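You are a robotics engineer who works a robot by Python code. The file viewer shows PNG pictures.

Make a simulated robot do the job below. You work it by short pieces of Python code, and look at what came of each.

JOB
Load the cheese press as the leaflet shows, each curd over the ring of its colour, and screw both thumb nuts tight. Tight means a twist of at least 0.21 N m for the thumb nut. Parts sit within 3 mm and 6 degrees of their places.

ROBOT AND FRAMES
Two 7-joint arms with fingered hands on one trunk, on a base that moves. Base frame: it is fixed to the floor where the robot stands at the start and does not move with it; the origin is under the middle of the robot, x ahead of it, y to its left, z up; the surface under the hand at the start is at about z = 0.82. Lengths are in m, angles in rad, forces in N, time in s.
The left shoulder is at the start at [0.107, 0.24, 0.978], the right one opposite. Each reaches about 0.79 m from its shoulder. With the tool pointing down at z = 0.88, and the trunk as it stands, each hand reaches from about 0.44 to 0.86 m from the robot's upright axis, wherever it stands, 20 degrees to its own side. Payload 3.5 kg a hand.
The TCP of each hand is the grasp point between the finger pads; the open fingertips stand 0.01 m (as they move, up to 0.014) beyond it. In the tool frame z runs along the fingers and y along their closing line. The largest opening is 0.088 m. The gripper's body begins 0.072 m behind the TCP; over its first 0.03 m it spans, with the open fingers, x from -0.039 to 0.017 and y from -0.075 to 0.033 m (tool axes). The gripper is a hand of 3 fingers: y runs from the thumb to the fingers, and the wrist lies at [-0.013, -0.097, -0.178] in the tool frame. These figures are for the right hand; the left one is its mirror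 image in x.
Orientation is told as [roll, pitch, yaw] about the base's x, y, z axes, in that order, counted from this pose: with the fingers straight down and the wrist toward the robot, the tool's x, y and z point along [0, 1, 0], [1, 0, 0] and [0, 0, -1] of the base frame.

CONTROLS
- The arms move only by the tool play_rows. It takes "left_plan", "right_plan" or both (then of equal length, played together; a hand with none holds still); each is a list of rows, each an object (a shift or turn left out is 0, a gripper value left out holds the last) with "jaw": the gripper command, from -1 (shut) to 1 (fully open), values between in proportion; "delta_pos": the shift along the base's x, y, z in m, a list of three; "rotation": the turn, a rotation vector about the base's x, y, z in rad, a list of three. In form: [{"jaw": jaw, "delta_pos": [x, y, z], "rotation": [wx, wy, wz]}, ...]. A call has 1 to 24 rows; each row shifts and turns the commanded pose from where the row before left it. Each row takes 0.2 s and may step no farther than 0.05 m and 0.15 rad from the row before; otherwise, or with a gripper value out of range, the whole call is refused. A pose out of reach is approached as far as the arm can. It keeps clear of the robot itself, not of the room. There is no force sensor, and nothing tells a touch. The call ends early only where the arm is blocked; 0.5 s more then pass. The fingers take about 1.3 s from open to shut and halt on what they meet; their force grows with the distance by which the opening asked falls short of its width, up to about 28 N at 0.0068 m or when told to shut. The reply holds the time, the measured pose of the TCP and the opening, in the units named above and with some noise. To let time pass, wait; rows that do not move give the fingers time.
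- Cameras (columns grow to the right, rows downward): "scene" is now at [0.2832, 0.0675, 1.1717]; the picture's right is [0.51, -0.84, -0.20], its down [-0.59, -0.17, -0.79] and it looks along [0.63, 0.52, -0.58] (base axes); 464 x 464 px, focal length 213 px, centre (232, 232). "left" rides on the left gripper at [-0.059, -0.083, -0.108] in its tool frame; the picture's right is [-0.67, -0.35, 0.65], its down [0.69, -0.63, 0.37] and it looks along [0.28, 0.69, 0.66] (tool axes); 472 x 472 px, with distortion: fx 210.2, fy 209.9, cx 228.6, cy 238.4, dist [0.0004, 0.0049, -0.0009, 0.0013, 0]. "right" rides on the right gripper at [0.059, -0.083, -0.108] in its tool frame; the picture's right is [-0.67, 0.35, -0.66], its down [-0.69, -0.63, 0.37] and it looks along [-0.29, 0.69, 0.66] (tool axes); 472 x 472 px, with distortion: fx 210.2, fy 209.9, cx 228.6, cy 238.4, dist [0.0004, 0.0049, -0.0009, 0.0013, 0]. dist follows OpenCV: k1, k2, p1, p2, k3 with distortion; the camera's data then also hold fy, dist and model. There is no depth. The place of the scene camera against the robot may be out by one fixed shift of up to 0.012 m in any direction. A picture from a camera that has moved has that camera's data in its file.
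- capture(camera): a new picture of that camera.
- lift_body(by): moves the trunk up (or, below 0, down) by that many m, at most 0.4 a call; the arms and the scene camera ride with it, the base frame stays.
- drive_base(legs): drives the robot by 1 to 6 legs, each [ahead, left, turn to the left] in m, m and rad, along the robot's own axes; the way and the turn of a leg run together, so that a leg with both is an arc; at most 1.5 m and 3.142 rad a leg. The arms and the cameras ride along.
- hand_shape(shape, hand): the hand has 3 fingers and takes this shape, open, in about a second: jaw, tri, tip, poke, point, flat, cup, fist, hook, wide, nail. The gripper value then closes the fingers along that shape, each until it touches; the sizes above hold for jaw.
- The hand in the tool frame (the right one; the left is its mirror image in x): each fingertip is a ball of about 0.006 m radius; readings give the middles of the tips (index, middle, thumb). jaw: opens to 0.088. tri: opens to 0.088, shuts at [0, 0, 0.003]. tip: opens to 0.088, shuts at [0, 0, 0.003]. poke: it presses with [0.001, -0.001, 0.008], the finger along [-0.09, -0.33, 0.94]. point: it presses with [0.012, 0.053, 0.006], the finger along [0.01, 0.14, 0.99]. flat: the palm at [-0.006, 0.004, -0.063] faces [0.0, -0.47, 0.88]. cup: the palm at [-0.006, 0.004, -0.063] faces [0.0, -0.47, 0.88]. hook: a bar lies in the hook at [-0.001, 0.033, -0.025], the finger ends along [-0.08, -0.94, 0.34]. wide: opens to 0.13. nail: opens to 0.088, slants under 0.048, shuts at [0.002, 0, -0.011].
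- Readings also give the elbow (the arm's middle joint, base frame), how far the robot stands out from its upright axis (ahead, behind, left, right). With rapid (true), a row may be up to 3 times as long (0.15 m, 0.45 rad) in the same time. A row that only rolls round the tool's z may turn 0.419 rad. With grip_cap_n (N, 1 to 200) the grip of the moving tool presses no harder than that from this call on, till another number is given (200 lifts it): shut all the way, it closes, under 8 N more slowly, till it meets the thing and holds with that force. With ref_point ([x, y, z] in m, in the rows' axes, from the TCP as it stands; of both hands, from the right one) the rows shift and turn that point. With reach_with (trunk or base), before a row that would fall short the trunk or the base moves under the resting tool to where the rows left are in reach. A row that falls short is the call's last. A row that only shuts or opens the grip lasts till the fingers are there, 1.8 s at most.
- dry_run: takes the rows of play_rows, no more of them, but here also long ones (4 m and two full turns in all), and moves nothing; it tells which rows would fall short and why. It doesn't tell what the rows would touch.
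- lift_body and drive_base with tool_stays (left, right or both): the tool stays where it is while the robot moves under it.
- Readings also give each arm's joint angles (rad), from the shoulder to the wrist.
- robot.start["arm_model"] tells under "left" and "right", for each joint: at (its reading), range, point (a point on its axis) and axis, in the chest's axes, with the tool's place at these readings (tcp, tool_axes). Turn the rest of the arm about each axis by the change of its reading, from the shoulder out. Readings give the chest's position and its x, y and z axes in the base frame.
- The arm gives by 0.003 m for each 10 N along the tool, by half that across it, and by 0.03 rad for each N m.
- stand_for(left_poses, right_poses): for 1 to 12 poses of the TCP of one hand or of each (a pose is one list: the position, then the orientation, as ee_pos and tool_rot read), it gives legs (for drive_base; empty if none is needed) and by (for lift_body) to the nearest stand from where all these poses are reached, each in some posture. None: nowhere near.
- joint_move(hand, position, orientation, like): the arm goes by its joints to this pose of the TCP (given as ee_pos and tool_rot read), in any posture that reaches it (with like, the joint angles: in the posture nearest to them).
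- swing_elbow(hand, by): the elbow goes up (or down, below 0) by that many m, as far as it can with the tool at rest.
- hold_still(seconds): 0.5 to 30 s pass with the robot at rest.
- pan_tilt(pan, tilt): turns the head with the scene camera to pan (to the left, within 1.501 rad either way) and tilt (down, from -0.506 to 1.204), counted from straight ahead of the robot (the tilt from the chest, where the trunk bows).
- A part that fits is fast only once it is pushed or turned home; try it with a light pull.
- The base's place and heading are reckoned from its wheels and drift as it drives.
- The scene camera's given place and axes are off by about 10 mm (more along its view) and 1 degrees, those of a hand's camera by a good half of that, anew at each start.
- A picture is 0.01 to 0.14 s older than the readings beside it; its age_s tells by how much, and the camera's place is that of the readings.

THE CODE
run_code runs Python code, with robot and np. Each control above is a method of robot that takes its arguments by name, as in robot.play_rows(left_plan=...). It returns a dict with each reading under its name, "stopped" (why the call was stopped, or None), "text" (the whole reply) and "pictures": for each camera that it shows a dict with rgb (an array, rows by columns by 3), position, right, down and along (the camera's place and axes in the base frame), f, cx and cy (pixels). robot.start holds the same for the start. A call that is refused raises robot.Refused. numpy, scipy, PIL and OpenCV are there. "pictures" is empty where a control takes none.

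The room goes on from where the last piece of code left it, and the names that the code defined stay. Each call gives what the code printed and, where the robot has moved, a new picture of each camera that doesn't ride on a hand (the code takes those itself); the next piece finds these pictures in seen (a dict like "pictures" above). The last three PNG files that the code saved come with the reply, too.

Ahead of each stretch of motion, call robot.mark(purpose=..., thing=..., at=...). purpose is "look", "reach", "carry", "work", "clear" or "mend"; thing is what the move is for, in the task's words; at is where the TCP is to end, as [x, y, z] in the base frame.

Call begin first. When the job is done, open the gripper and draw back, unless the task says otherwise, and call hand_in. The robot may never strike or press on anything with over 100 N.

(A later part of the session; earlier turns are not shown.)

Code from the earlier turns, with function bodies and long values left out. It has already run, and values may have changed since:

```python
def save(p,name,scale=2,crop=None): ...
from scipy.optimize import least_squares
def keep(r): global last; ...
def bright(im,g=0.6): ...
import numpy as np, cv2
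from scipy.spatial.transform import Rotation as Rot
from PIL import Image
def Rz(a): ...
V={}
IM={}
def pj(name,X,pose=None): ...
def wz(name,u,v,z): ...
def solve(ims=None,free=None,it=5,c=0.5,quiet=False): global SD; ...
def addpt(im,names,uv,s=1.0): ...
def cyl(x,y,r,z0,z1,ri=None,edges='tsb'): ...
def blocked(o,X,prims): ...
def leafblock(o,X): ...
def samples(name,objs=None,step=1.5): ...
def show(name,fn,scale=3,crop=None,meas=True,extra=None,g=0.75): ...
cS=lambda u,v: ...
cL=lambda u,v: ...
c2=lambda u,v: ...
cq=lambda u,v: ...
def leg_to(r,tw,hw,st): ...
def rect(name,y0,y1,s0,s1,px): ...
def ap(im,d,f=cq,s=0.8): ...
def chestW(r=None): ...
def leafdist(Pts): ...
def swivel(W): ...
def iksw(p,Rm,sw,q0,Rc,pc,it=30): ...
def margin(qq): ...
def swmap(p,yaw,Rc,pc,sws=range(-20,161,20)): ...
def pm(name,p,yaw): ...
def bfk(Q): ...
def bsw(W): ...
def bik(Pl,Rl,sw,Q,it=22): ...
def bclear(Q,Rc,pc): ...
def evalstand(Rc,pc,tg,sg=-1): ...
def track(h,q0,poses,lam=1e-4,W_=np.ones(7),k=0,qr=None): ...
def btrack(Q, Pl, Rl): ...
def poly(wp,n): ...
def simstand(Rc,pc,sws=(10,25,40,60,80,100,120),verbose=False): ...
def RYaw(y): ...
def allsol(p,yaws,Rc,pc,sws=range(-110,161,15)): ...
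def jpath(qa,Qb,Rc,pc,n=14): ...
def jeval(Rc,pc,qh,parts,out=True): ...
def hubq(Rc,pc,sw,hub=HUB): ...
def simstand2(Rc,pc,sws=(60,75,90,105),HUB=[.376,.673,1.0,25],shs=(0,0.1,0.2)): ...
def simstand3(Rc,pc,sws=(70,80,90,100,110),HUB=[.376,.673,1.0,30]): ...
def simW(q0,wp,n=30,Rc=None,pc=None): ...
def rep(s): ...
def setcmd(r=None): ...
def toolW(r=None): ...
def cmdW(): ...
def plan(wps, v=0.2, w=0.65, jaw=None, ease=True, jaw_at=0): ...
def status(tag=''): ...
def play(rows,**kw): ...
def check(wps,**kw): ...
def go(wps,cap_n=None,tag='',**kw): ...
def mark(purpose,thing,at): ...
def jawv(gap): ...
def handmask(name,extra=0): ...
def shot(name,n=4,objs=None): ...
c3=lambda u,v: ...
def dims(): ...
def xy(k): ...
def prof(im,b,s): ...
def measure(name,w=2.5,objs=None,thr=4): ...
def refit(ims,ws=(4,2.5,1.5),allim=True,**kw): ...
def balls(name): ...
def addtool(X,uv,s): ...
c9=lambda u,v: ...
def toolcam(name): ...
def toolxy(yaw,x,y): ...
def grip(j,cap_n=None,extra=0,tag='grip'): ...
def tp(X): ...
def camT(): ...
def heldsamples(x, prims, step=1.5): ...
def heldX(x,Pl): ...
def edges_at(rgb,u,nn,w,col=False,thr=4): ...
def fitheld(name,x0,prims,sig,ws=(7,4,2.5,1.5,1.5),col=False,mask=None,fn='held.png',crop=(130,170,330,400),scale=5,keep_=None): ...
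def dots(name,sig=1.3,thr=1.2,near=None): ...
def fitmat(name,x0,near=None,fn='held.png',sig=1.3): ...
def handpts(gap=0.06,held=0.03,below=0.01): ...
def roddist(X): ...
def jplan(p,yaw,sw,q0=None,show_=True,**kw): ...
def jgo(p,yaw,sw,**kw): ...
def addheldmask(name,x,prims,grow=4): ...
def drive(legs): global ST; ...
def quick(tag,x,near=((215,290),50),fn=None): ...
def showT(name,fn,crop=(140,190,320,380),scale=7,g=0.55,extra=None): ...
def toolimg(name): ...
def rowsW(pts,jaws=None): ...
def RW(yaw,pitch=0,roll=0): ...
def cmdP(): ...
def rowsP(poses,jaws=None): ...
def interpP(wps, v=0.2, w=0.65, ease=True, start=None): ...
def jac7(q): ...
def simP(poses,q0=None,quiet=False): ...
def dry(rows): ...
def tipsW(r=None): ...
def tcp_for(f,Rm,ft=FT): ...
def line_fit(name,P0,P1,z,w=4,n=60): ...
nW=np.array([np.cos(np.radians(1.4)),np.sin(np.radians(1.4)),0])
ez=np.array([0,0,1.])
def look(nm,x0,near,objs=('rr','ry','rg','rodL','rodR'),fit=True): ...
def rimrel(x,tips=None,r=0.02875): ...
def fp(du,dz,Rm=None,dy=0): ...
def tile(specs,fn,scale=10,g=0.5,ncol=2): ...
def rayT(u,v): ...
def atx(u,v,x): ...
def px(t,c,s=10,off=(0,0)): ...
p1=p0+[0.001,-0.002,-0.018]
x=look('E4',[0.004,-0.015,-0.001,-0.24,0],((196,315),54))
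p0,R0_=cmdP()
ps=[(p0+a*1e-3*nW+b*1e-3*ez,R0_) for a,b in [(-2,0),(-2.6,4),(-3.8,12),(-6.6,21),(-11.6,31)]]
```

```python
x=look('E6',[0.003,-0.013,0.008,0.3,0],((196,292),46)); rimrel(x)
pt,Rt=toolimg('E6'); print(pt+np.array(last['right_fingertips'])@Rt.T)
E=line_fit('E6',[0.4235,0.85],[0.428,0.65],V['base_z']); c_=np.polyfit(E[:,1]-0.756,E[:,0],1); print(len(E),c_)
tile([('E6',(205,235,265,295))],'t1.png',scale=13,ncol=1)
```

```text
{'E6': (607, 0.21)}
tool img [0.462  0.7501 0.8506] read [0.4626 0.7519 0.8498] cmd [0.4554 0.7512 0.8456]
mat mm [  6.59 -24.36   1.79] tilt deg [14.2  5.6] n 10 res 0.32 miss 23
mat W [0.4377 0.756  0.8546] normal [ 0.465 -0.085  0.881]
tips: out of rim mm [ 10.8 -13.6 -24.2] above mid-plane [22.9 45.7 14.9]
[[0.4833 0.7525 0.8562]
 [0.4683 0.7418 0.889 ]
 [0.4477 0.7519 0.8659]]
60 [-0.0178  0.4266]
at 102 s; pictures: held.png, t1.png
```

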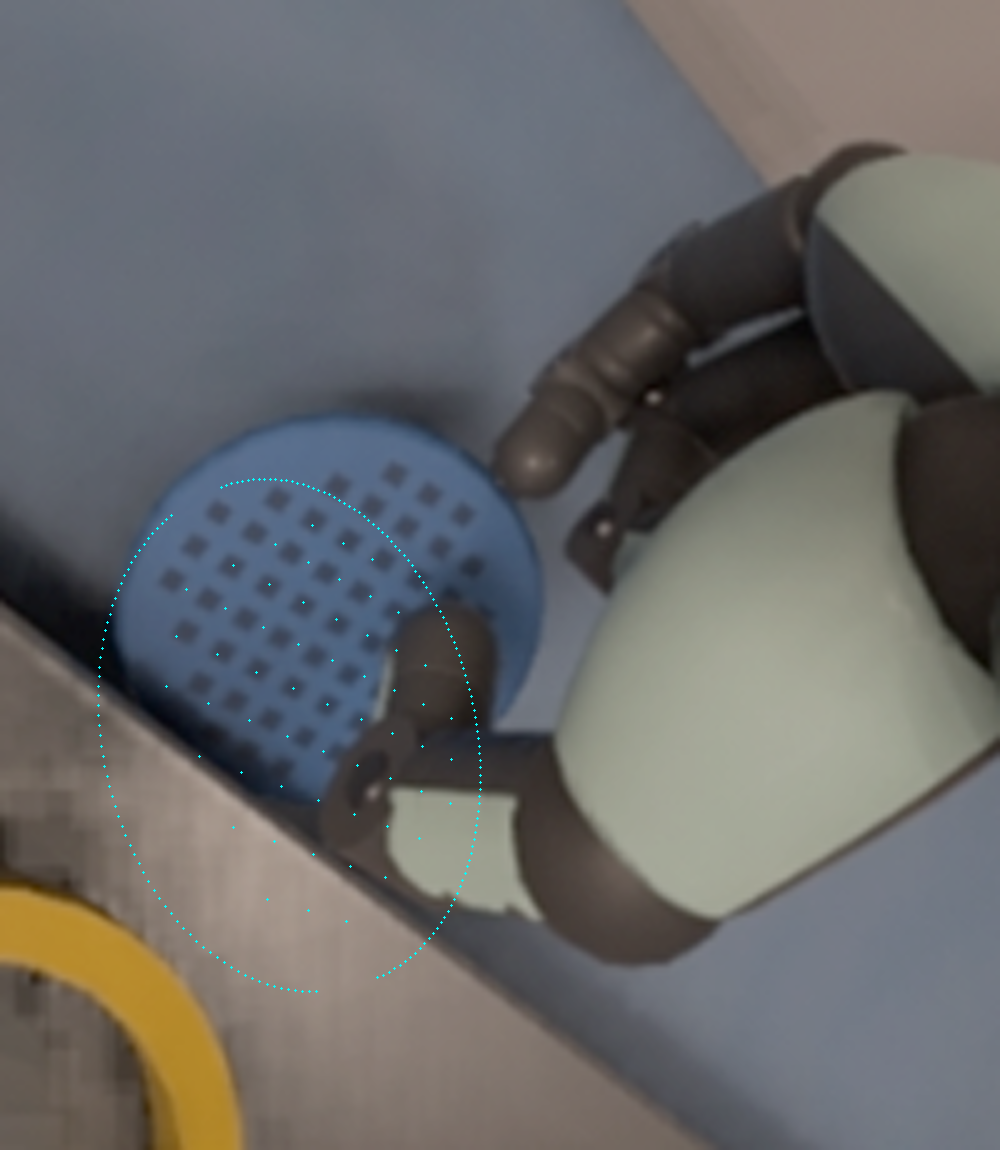

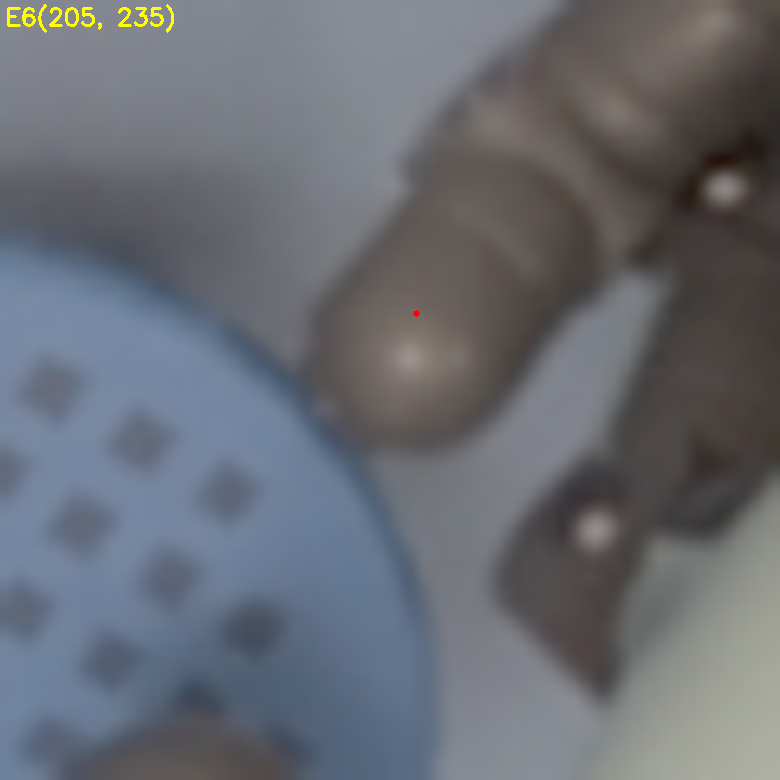

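```python
for nm in ['E5','E6']:
    x=fitmat(nm,[0.004,-0.005,0.012,-0.72,0],near=((196,292),46)); n_=Rt@Rot.from_rotvec([x[3],x[4],0]).as_matrix()@[0,0,-1]; print('mat W',pt+Rt@x[:3],'normal',n_.round(3)); rimrel(x)
x=look('E7',x,((196,292),46)); rimrel(x)
```

```text
mat mm [ 4.93 -6.84 14.13] tilt deg [-47.2  -0.1] n 40 res 0.06 miss 6
mat W [0.4519 0.7547 0.8385] normal [-0.555 -0.013  0.832]
tips: out of rim mm [  7.3  14.7 -16.8] above mid-plane [-2.7 33.  25.2]
mat mm [ 4.97 -7.19 14.13] tilt deg [-47.6  -0.1] n 41 res 0.08 miss 5
mat W [0.4516 0.7548 0.8386] normal [-0.561 -0.013  0.828]
tips: out of rim mm [  7.5  15.2 -16.4] above mid-plane [-3.2 32.5 24.8]
{'E7': (607, 0.21)}
tool img [0.462  0.7501 0.8506] read [0.4626 0.7519 0.8498] cmd [0.4554 0.7512 0.8456]
mat mm [ 4.97 -7.17 14.11] tilt deg [-47.9  -0.1] n 40 res 0.06 miss 4
mat W [0.4516 0.7548 0.8386] normal [-0.565 -0.013  0.825]
tips: out of rim mm [  7.5  15.3 -16.3] above mid-plane [-3.4 32.3 24.8]
at 102 s; pictures: held.png
```

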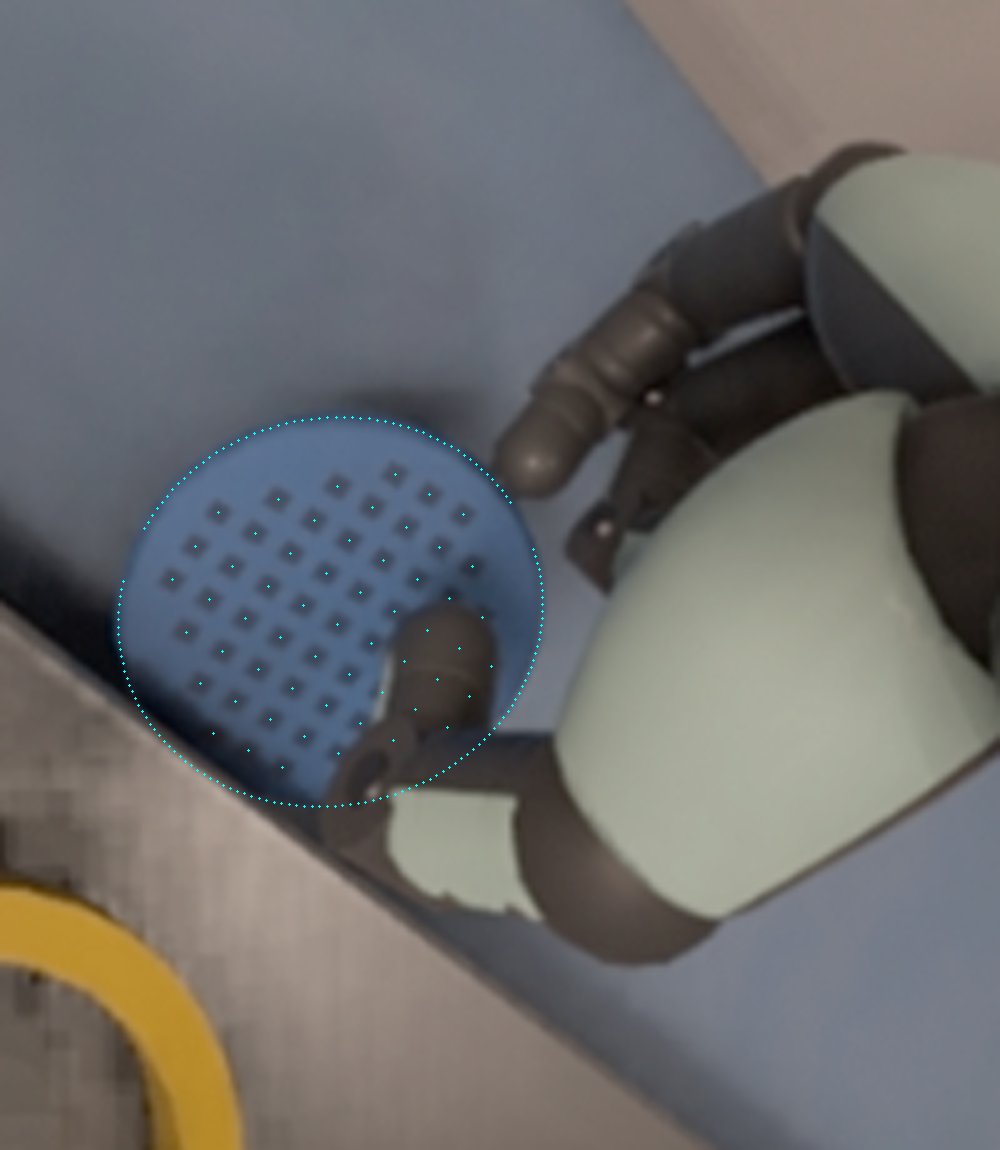

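```python
p0,R0_=cmdP()
def arcp(r,a): a=np.radians(a); return p0+(r*np.cos(a)-47.8)*1e-3*nW+(r*np.sin(a)-32.2)*1e-3*ez
ps=[(arcp(r,a),R0_) for r,a in [(58.3,38),(59,44),(59.3,50),(59.3,55),(59,57)]]
play(rowsP(ps)+[dict(delta_pos=[0,0,0])]); status(); print(last['right_fingertips'])
shot('E8',objs=['rr','ry','rg','rodL','rodR']); save(IM['E8']['p'],'E8.png',5,(130,170,330,400))
```

```text
t 103.5 tcp [0.4427 0.7524 0.8679] yaw 1.6 err mm [2.9 1.6 5. ] mrad [-9. -1. -4.] gap 0.0201 q [-0.68  1.27  0.11  1.53  1.19 -1.05  1.76] sw 72 clr 0.092 
[[0.0022, 0.0146, -0.0115], [-0.0084, -0.003, -0.0387], [0.0011, -0.0159, -0.0123]]
at 104 s; pictures: scene, E8.png
```

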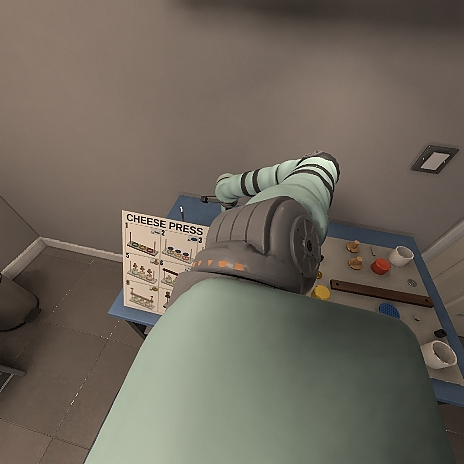

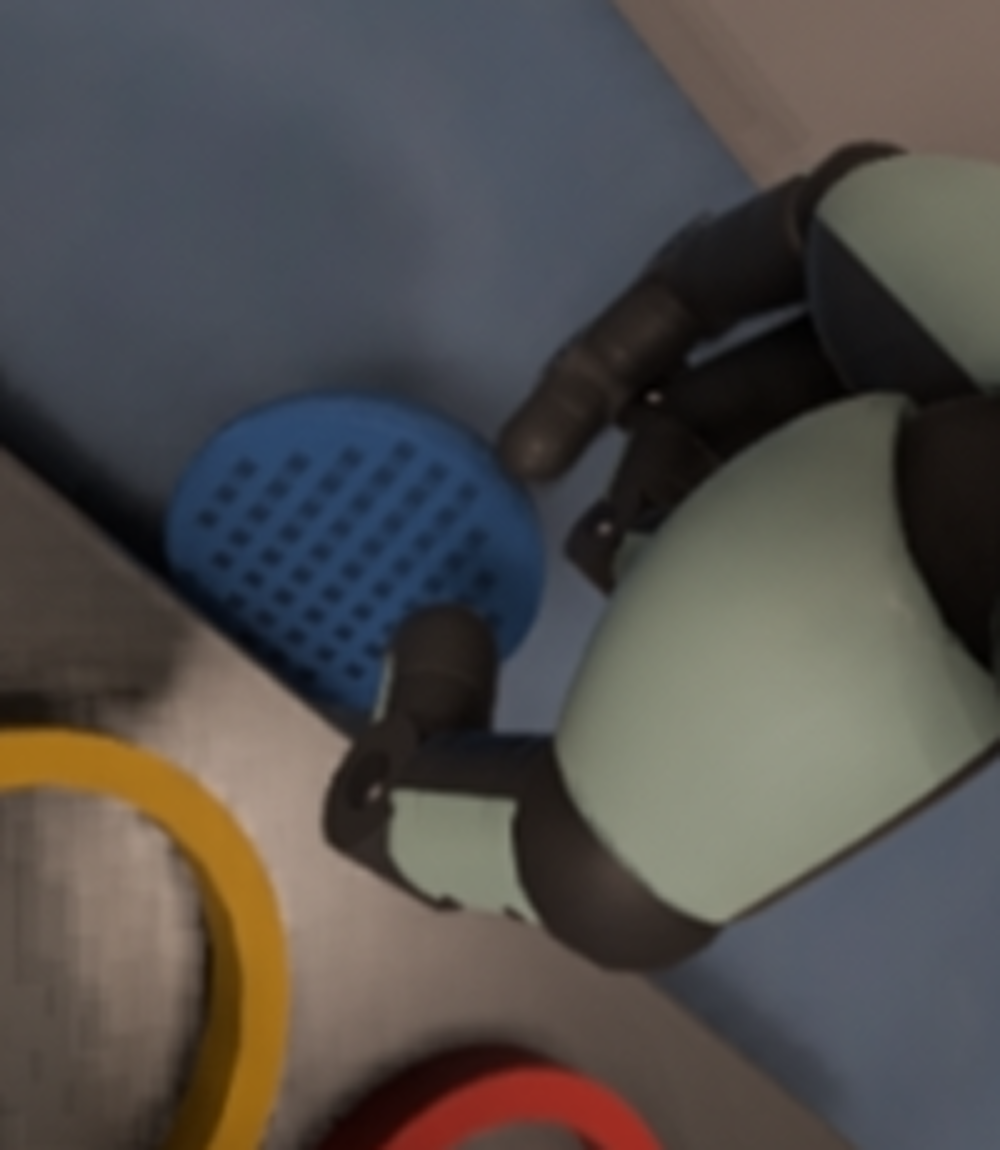

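```python
x=look('E9',[0.005,0.004,0.019,-1.23,0],((201,281),42)); rimrel(x)
tile([('E6',(205,230,265,290)),('E9',(205,230,265,290))],'t1.png',scale=13)
keep(robot.hold_still(seconds=0.5)) if False else None
```

```text
{'E9': (859, 0.23)}
tool img [0.4449 0.7517 0.8677] read [0.4427 0.7524 0.8679] cmd [0.4398 0.7508 0.8629]
mat mm [ 3.43  6.51 22.44] tilt deg [-65.1   0.1] n 44 res 0.06 miss 8
mat W [0.446  0.7552 0.8444] normal [-0.785 -0.024  0.619]
tips: out of rim mm [ 5.5 24.  -6.6] above mid-plane [ 7.  34.4 35. ]
at 104 s; pictures: held.png, t1.png
```

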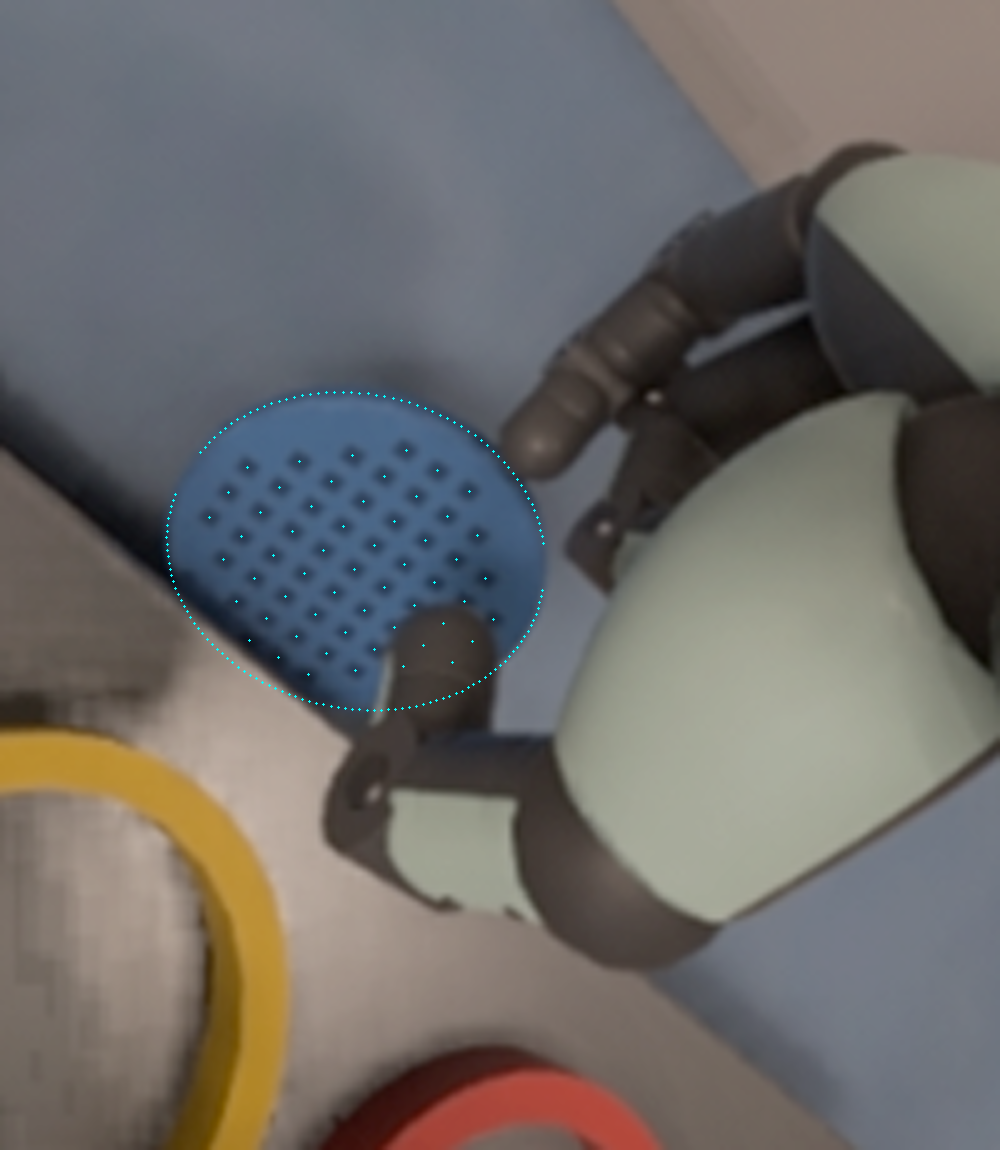

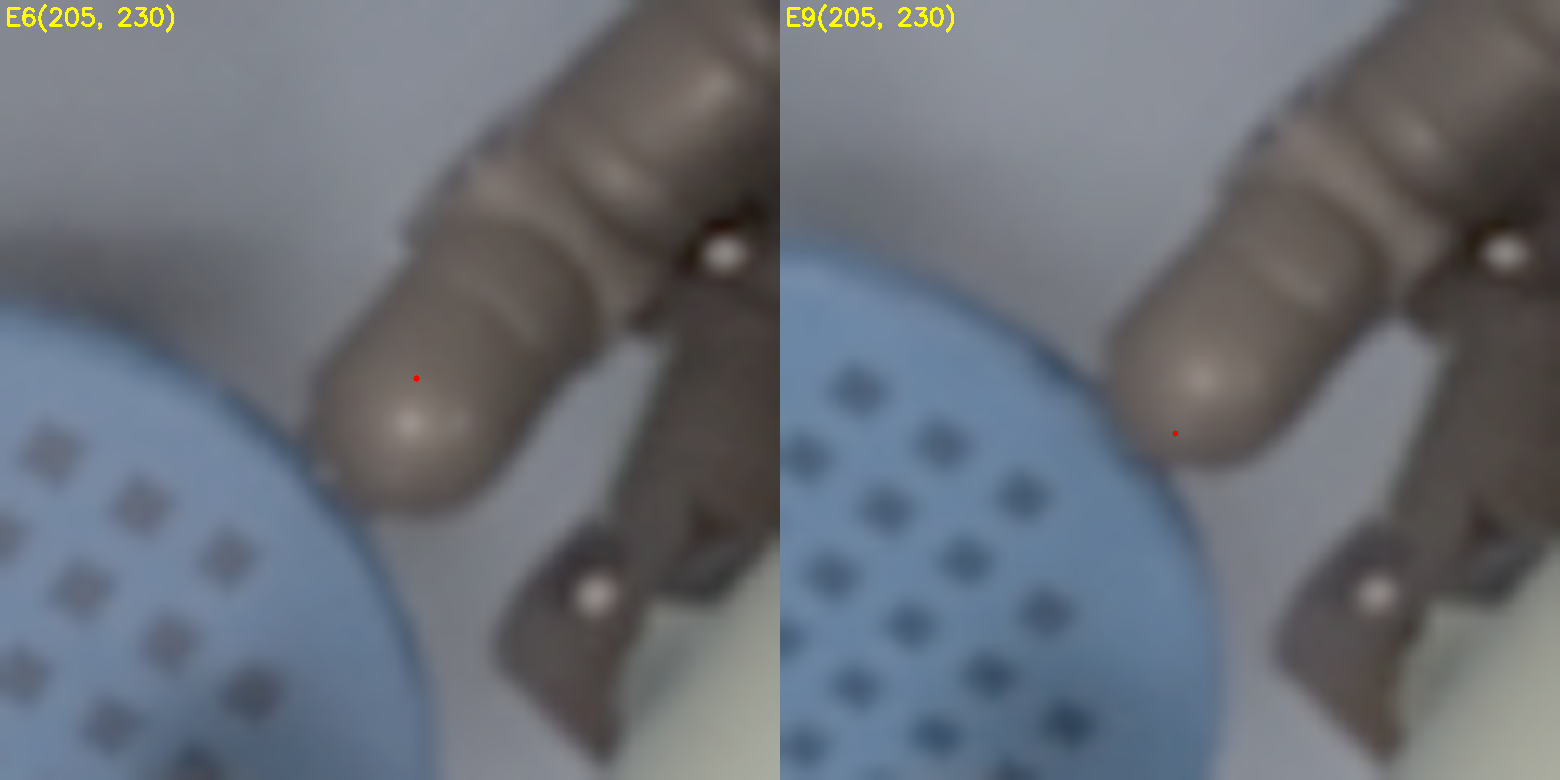

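```python
for nm,c,t,off in [('E3',(205,235),(398,358),(0,0)),('E4',(205,235),(1190,345),(780,0)),('E6',(205,230),(412,412),(0,0)),('E9',(205,230),(1212,370),(780,0))]:
    for xx in [0.0015,0.002,0.0025]:
        b=atx(*px(t,c,13,off),xx); print(nm,(b*1000).round(1),IM[nm]['r']['right_fingertips'][0])
        if nm=='E9': rimrel(x,[b])
r=robot.capture(camera='right'); print({k:v for k,v in r.items() if k!='pictures'}, r['pictures']['right'].get('age_s'))
```

```text
E3 [  1.5  16.7 -10. ] [0.0023, 0.0148, -0.0106]
E3 [  2.   15.8 -10.9] [0.0023, 0.0148, -0.0106]
E3 [  2.5  15.  -11.8] [0.0023, 0.0148, -0.0106]
E4 [  1.5  17.4 -10.5] [0.0017, 0.0171, -0.0105]
E4 [  2.   16.6 -11.5] [0.0017, 0.0171, -0.0105]
E4 [  2.5  15.7 -12.4] [0.0017, 0.0171, -0.0105]
E6 [  1.5  17.1 -10.8] [0.0019, 0.0195, -0.0104]
E6 [  2.   16.3 -11.7] [0.0019, 0.0195, -0.0104]
E6 [  2.5  15.5 -12.7] [0.0019, 0.0195, -0.0104]
E9 [  1.5  20.3 -10.9] [0.0022, 0.0146, -0.0115]
tips: out of rim mm [7.3] above mid-plane [1.5]
E9 [  2.   19.5 -11.8] [0.0022, 0.0146, -0.0115]
tips: out of rim mm [7.8] above mid-plane [2.6]
E9 [  2.5  18.6 -12.7] [0.0022, 0.0146, -0.0115]
tips: out of rim mm [8.2] above mid-plane [3.8]
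{'stopped': None, 'text': 'taken', 'taken': ''} 0.044
at 104 s; pictures: none, as the robot has not moved
```

```python
NE=np.array([0.0018,0.0111,-0.005]); OFF=np.array([0.0034,0,0.0023]); p0,R0_=cmdP(); e0=p0+OFF+R0_@NE; print(e0)
PV=e0-27.1e-3*nW-45.5e-3*ez
def nailp(r,a,pitch): Rm=RW(1.4,pitch); a=np.radians(a); return (PV+1e-3*r*(np.cos(a)*nW+np.sin(a)*ez)-OFF-Rm@NE,Rm)
ps=[nailp(*a) for a in [(53,60,10),(53.2,62,4),(53.5,65,-2),(53.8,68,-7),(54,70,-9)]]
simP(ps)
play(rowsP(ps)+[dict(delta_pos=[0,0,0])]); status(); print(last['right_fingertips'])
shot('E10',objs=['rr','ry','rg','rodL','rodR']); save(IM['E10']['p'],'E10.png',5,(130,170,330,400))
```

```text
[0.4551 0.7529 0.8674]
sim: min clr 0.041 min margin 0.46 (row 1) sw 72..79 end q [-0.67  1.1   0.06  1.75  0.56 -1.33  2.27]
 t 105.7 tcp [0.4352 0.7515 0.867 ] yaw 1.4 err mm [2.3 0.8 3.4] mrad [-5. -0.  0.] gap 0.0201 q [-0.68  1.1   0.08  1.76  0.55 -1.32  2.26] sw 79 clr 0.041 
[[0.0028, 0.0159, -0.01], [-0.0084, -0.003, -0.0387], [0.0011, -0.0159, -0.0123]]
at 106 s; pictures: scene, E10.png
```

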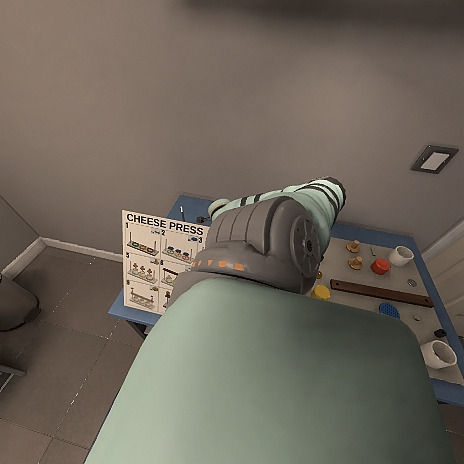

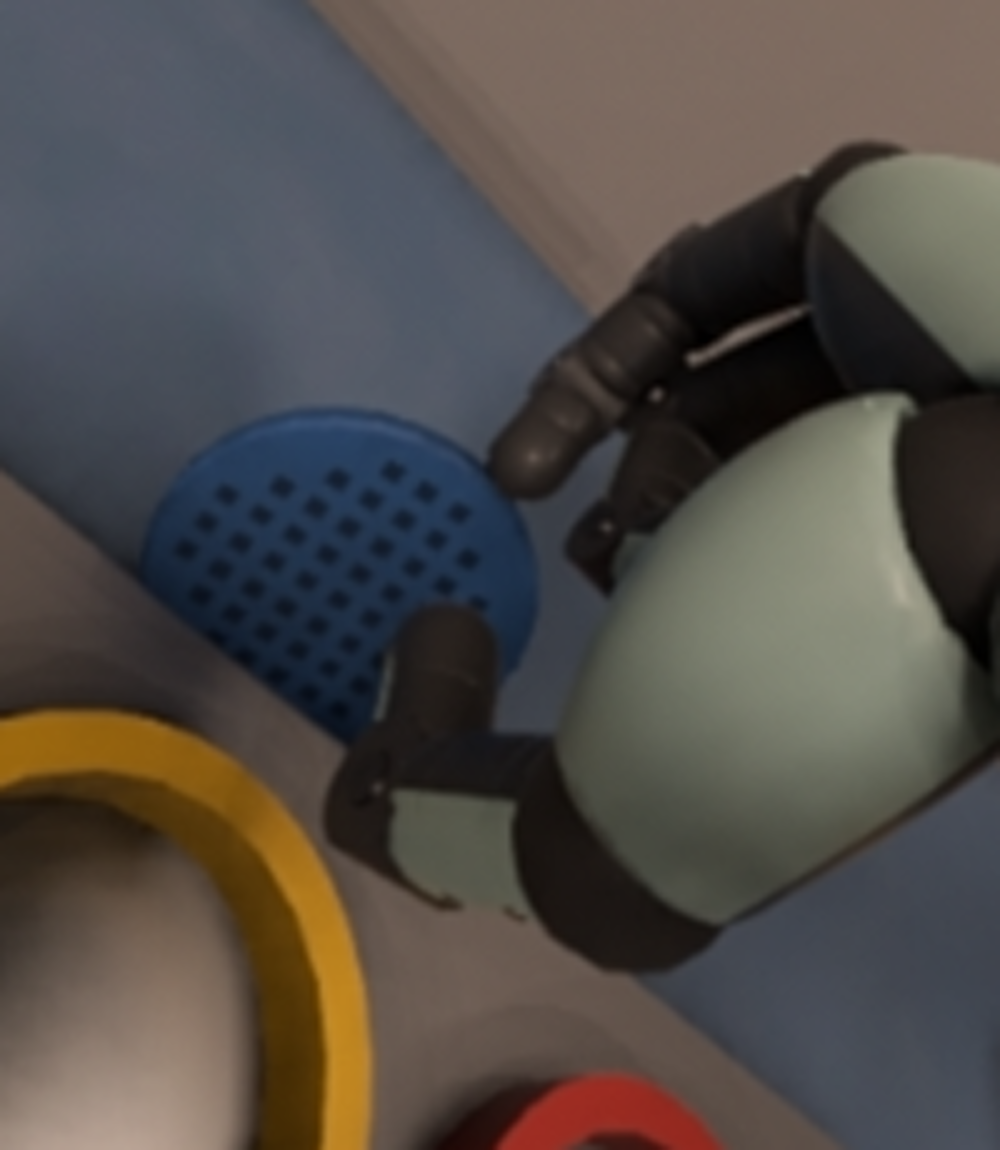

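```python
x=look('E11',[0.0035,0.004,0.02,-1.05,0],((198,286),42)); rimrel(x)
tile([('E9',(205,230,265,290)),('E11',(205,230,265,290))],'t1.png',scale=13)
```

```text
{'E11': (920, 0.14)}
tool img [0.4362 0.7508 0.8681] read [0.4352 0.7515 0.867 ] cmd [0.433  0.7506 0.8636]
mat mm [ 4.   -0.52 20.24] tilt deg [-59.9  -0.1] n 41 res 0.08 miss 2
mat W [0.4389 0.7549 0.8481] normal [-0.935 -0.024  0.354]
tips: out of rim mm [ 5.7 22.5 -8.1] above mid-plane [ 1.  31.7 29.6]
at 106 s; pictures: held.png, t1.png
```

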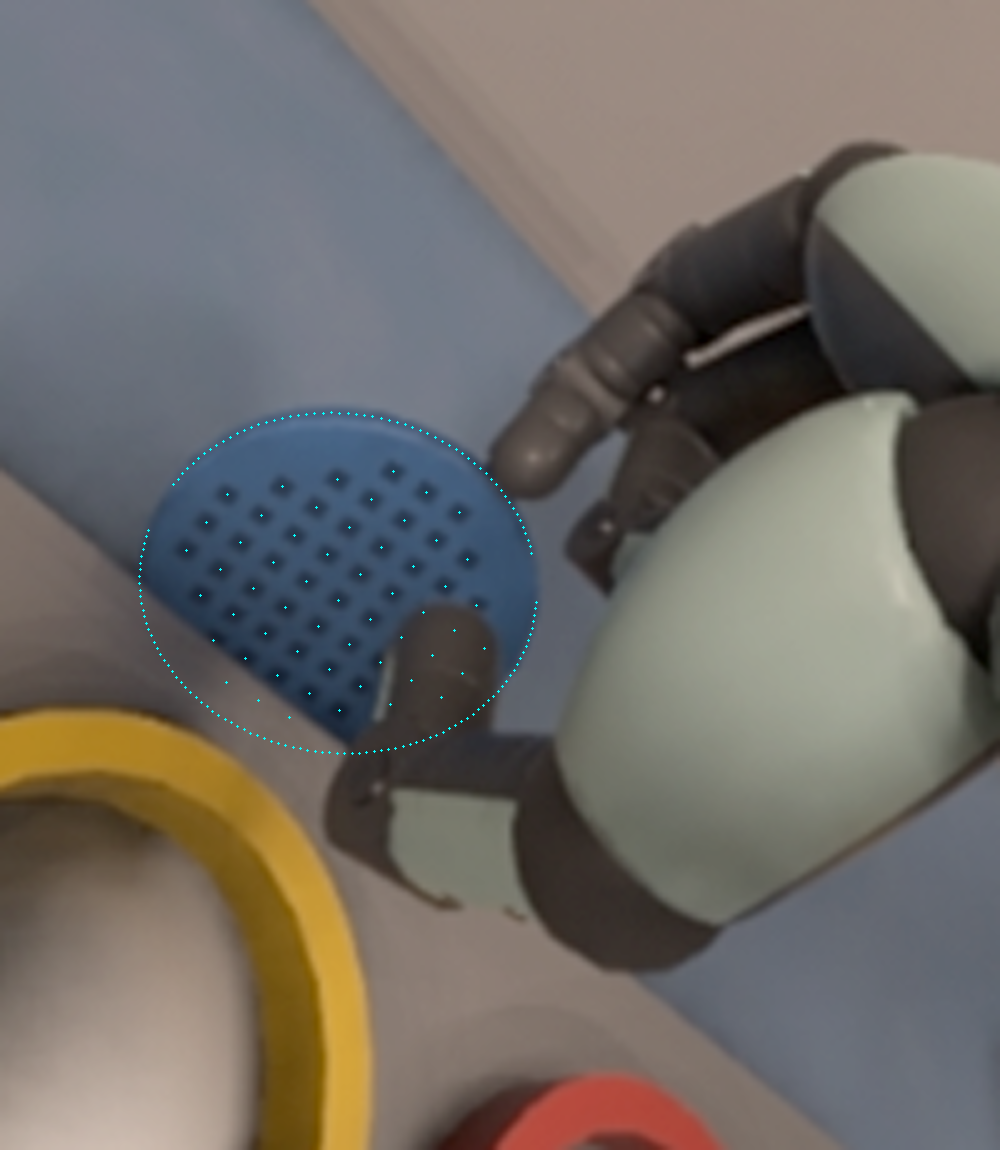

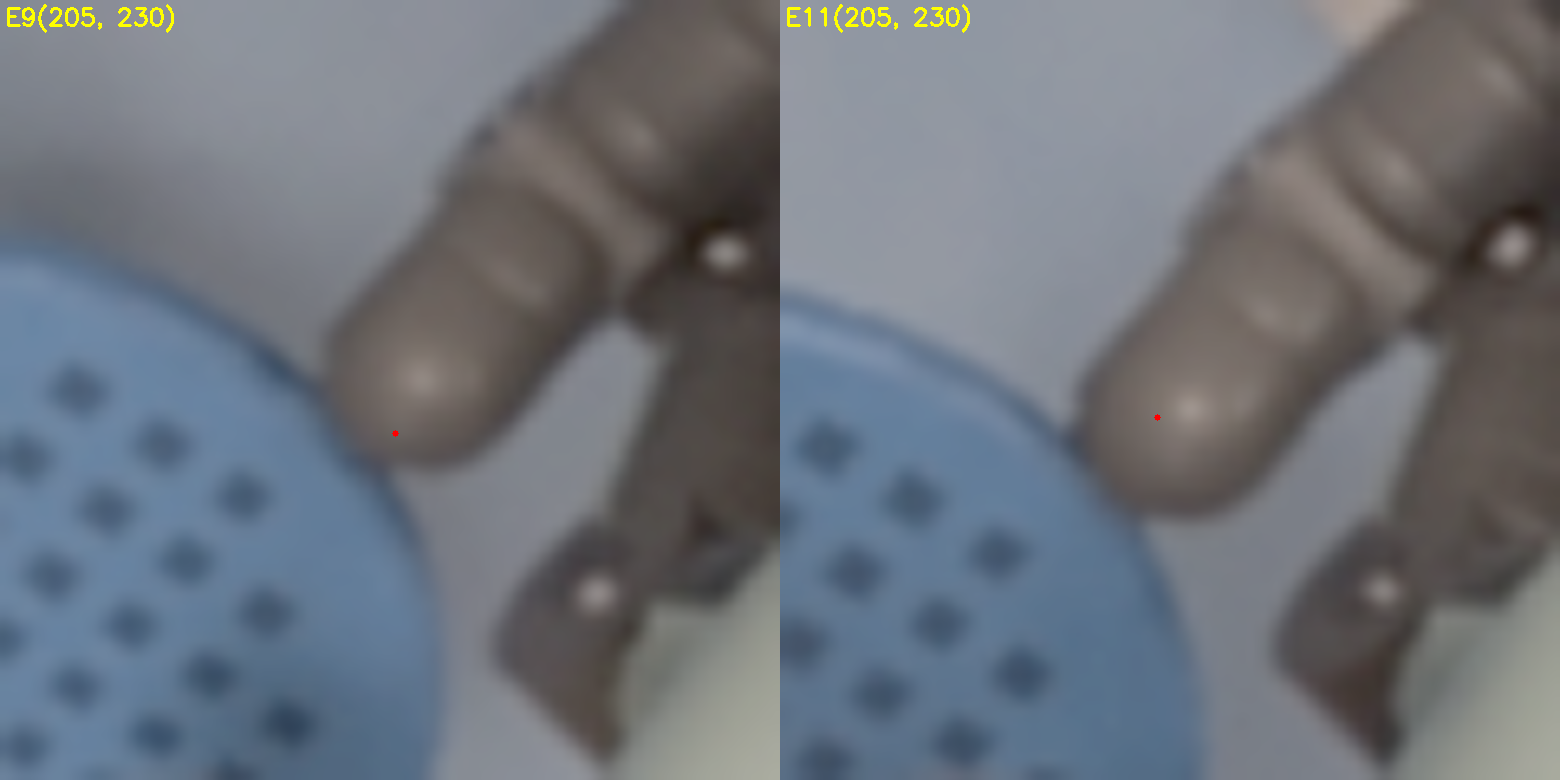

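```python
ps=[nailp(*a) for a in [(54,70,-5),(54,70,2),(54,70,9),(54,70,16),(54,71,23),(54,72,30),(54,72,35)]]
simP(ps); dry(rowsP(ps))
play(rowsP(ps)+[dict(delta_pos=[0,0,0])]); status(); print(last['right_fingertips'])
shot('E12',objs=['rr','ry','rg','rodL','rodR']); save(IM['E12']['p'],'E12.png',5,(130,170,330,400))
```

```text
sim: min clr 0.050 min margin 0.44 (row 2) sw 71..78 end q [-0.54  1.28  0.1   1.25  1.81 -1.25  1.31]
7 rows: every row is in reach
 t 107.9 tcp [0.4313 0.7513 0.8746] yaw 1.9 err mm [1.9 0.7 1.4] mrad [ -4. -10.  -7.] gap 0.0197 q [-0.55  1.29  0.09  1.25  1.83 -1.23  1.29] sw 74 clr 0.088 
[[0.0028, 0.0159, -0.01], [-0.0084, -0.003, -0.0387], [0.0011, -0.0168, -0.0115]]
at 108 s; pictures: scene, E12.png
```

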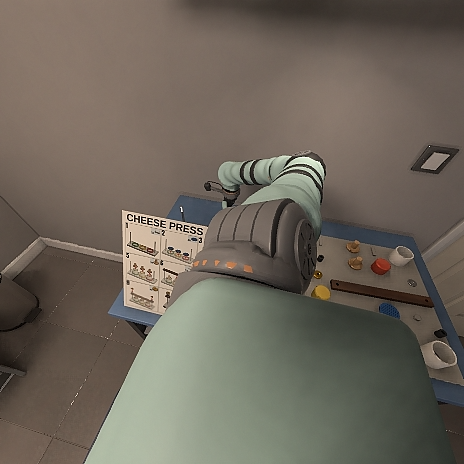

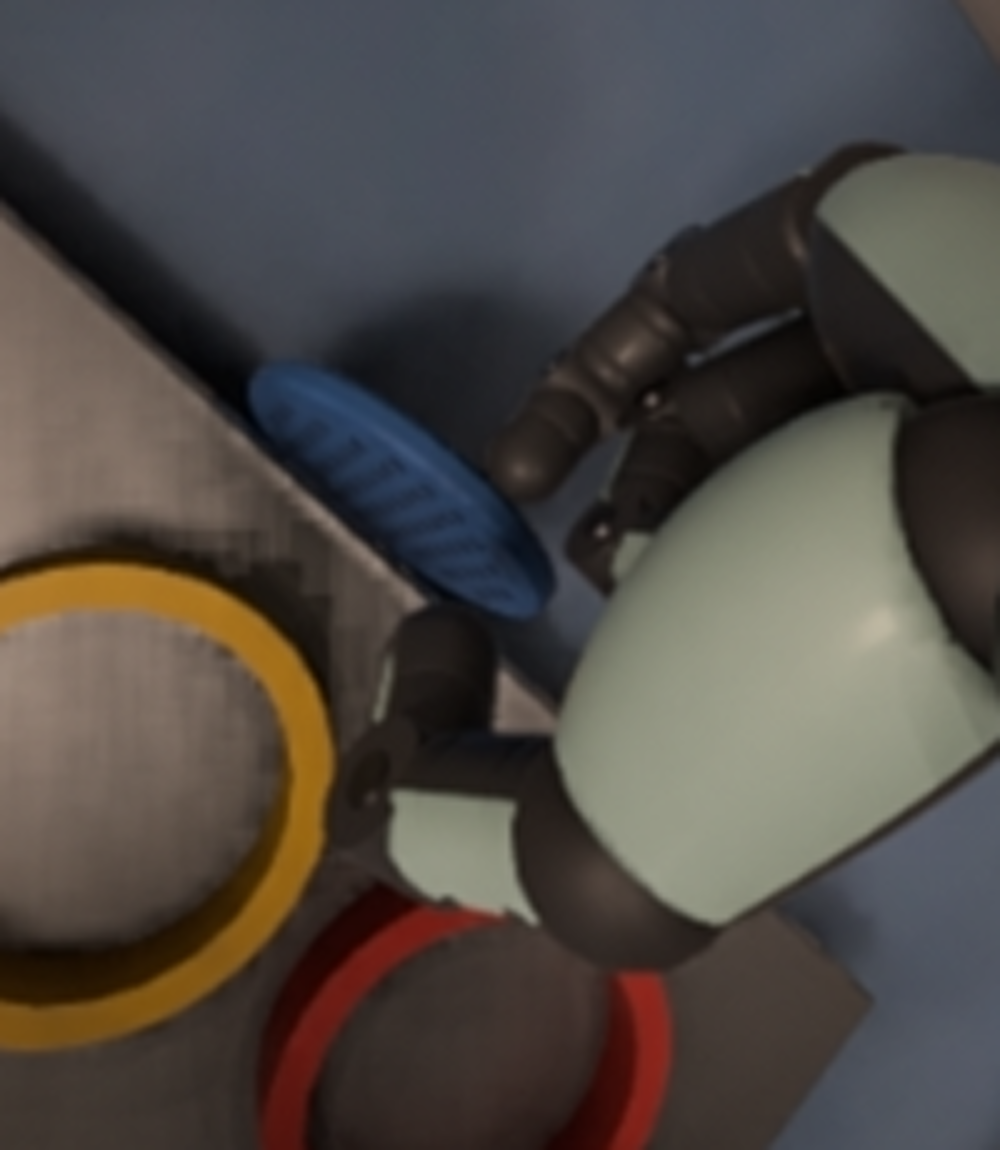

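```python
shot('E13',objs=['rr','ry','rg','rodL','rodR']); refit(['E13'],ws=(4,2.5,1.5),allim=False,free=lambda n:n.startswith('iE13_'))
pt,Rt=toolimg('E13'); print(pt)
from scipy.spatial import ConvexHull
def discW(c,nrm,r=0.02875,t=0.003,n=90):
    nrm=np.array(nrm)/np.linalg.norm(nrm); a=np.cross(nrm,[0.3,0.9,0.1]); a/=np.linalg.norm(a); b=np.cross(nrm,a); an=np.linspace(0,2*np.pi,n,endpoint=False)
    C=c+r*(np.outer(np.cos(an),a)+np.outer(np.sin(an),b)); return np.vstack([C+nrm*t/2,C-nrm*t/2])
def silfit(name,fun,x0,sig,ws=(6,4,2.5,1.5),keep_=None,fn='held.png',crop=(160,220,270,330),scale=8):
    rgb=IM[name]['p']['rgb']; x=np.array(x0,float)
    for w in ws:
        u=pj(name,fun(x)); h=ConvexHull(u).vertices; du=np.roll(u[h],-1,0)-np.roll(u[h],1,0); nn=np.c_[du[:,1],-du[:,0]]; nn/=np.linalg.norm(nn,axis=1)[:,None]
        m,ok=edges_at(rgb,u[h],nn,w,True,3)
        if keep_ is not None: ok&=keep_(u[h])
        c=max(.35,w/4)
        def f(x):
            r=((pj(name,fun(x))[h]-m)*nn).sum(1)[ok]; return np.r_[np.sign(r)*c*np.sqrt(np.log1p((r/c)**2))/0.6,(x-x0)/sig]
        s=least_squares(f,x,x_scale=sig); x=s.x
    im=cv2.resize(bright(rgb[crop[1]:crop[3],crop[0]:crop[2]],0.6),None,fx=scale,fy=scale,interpolation=cv2.INTER_CUBIC); f_=lambda u: tuple(int(a) for a in np.round((np.array(u)-crop[:2]+.5)*scale-.5))
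    for a in pj(name,fun(x)): cv2.circle(im,f_(a),1,(0,255,255),-1)
    for a in m[ok]: cv2.circle(im,f_(a),2,(255,0,255),-1)
    Image.fromarray(im).save(fn); print(x,np.sqrt(np.diag(np.linalg.inv(s.jac.T@s.jac))),ok.sum()); return x
def lean(x):
    n_=Rz(x[4])@[-np.sin(x[3]),0,np.cos(x[3])]; r_=Rz(x[4])@[np.cos(x[3]),0,np.sin(x[3])]; return x[:3]+0.02875*r_,n_,r_
xl=silfit('E13',lambda x:discW(*lean(x)[:2],t=x[5]),np.array([0.4287,0.7547,0.8213,np.radians(74),0.024,0.003]),np.array([.001,.004,.0007,.1,.08,.001]))
c_,n_,r_=lean(xl); print('alpha',np.degrees(xl[3]),'yaw',np.degrees(xl[4]))
for nm,X in [('ball',np.array([0.0018,0.0165,-0.0105])),('nail',np.array([0.0018,0.0121,-0.005])),('thumb',np.array([0.001,-0.0165,-0.012]))]:
    d=pt+Rt@X-c_; print(nm,'out',round((d@r_-0.02875)*1000,1),'n',round(d@n_*1000,1),'lat',round(d@np.cross(n_,r_)*1000,1))
```

```text
{'E13': (949, 0.19)}
[0.4319 0.7504 0.8752]
[0.4272 0.7549 0.8214 1.2711 0.0054 0.0025] [0.0003 0.0002 0.0006 0.0096 0.0064 0.0004] 90
alpha 72.82614791218818 yaw 0.30975001139144615
ball out 0.2 n -7.4 lat -2.1
nail out -3.7 n -1.5 lat -2.3
thumb out 11.7 n 23.6 lat -3.6
at 108 s; pictures: held.png
```

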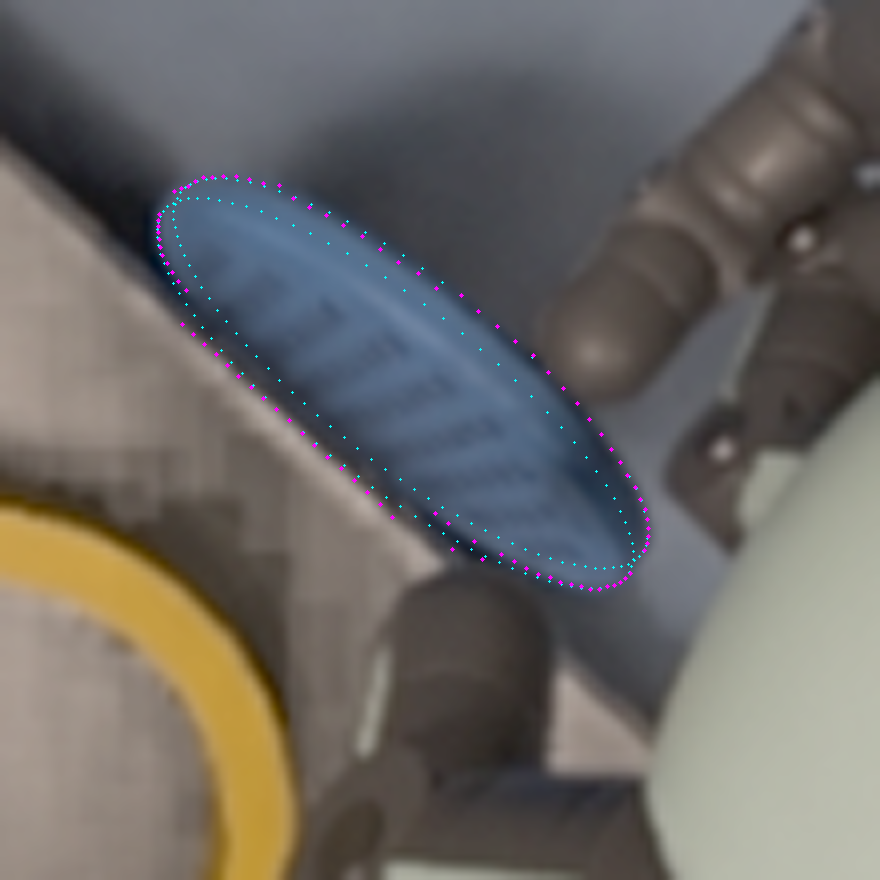

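```python
for xx in [-0.001,-0.002,-0.003]:
    print('DIP',(atx(130+600/5,170+535/5,xx)*1000).round(1),'PIP',(atx(130+648/5,170+408/5,xx+0.002)*1000).round(1))
save(IM['E13']['p'],'E13.png',10,(215,225,295,305))
QT=np.array([0.002,0.0,-0.0105])
def qpose(Q,pitch,yaw=1.0): Rm=RW(yaw,pitch); return (np.array(Q)-OFF-Rm@QT,Rm)
ps=interpP([qpose([0.4377,0.755,0.869],12),qpose([0.4377,0.755,0.91],12),qpose([0.37,0.755,0.91],20),qpose([0.385,0.755,0.875],45),qpose([0.387,0.755,0.868],55)])
Qs=simP(ps); dry(rowsP(ps)); print(Qs[-3:].round(2))
```

```text
DIP [ -1.   -1.1 -29.3] PIP [  1.   17.4 -32.1]
DIP [ -2.    0.2 -27.9] PIP [  0.   19.1 -30.7]
DIP [ -3.    1.5 -26.5] PIP [ -1.   20.7 -29.3]
sim: min clr 0.064 min margin 0.27 (row 5) sw 64..77 end q [-0.38  1.23 -0.03  1.08  2.18 -1.51  1.21]
12 rows: every row is in reach
[[-0.57  1.29  0.04  1.35  1.97 -1.27  1.35]
 [-0.45  1.25 -0.    1.18  2.11 -1.43  1.25]
 [-0.38  1.23 -0.03  1.08  2.18 -1.51  1.21]]
at 108 s; pictures: scene, E13.png
```

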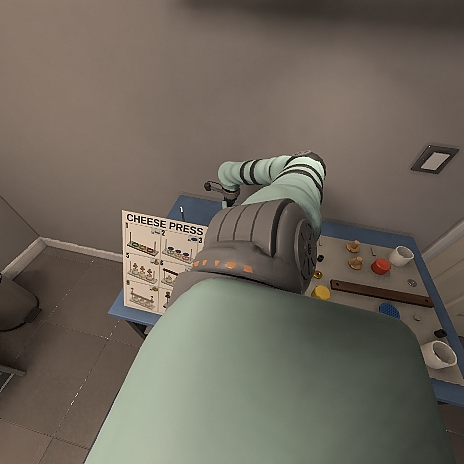

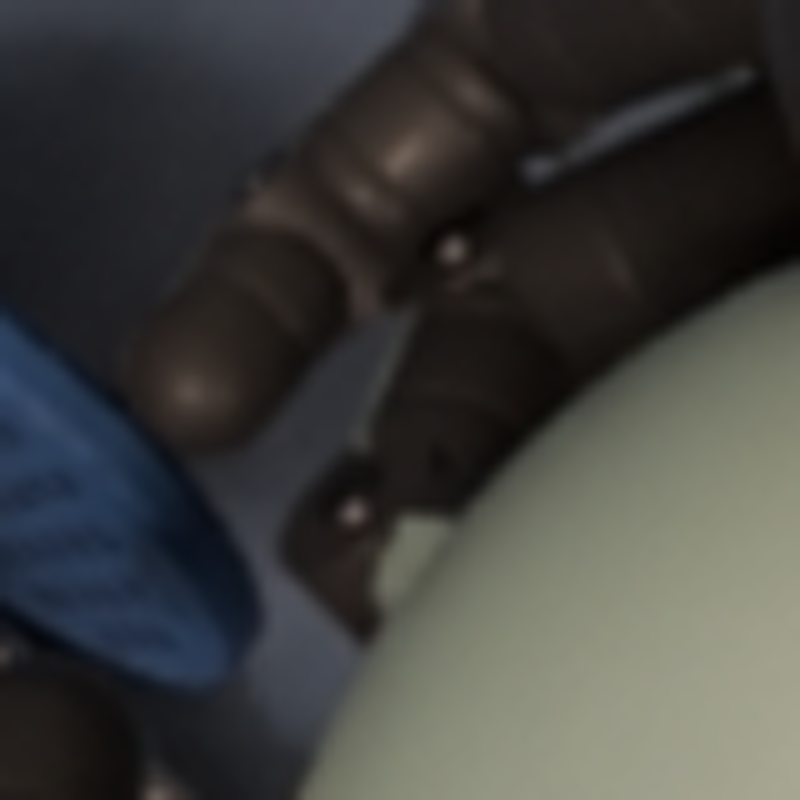

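```python
OFF=np.array([0.0028,-0.0001,0.0022]); BT=np.array([0.002,0.0165,-0.0105])
pf,Rf=qpose([0.4377,0.755,0.8693],12); bf=pf+Rf@BT; p0,R0_=cmdP(); b0=p0+R0_@BT; print(b0+OFF,bf+OFF)
ps=[]
for f,pi in [(0.6,34),(0.9,27),(1,19),(1,12)]:
    Rm=RW(1.0,pi); ps.append((b0+f*(bf-b0)-Rm@BT,Rm))
play(rowsP(ps)); status()
shot('E14',objs=['rr','ry','rg','rodL','rodR']); save(IM['E14']['p'],'E14.png',5,(130,170,330,400))
```

```text
[0.4517 0.7529 0.8745] [0.4538 0.7553 0.8659]
 t 109.1 tcp [0.4354 0.7552 0.8582] yaw 1.0 err mm [2.7 2.1 1.4] mrad [-3. -1.  0.] gap 0.0197 q [-0.67  1.3   0.03  1.56  1.11 -1.02  1.89] sw 68 clr 0.096
at 109 s; pictures: scene, E14.png
```

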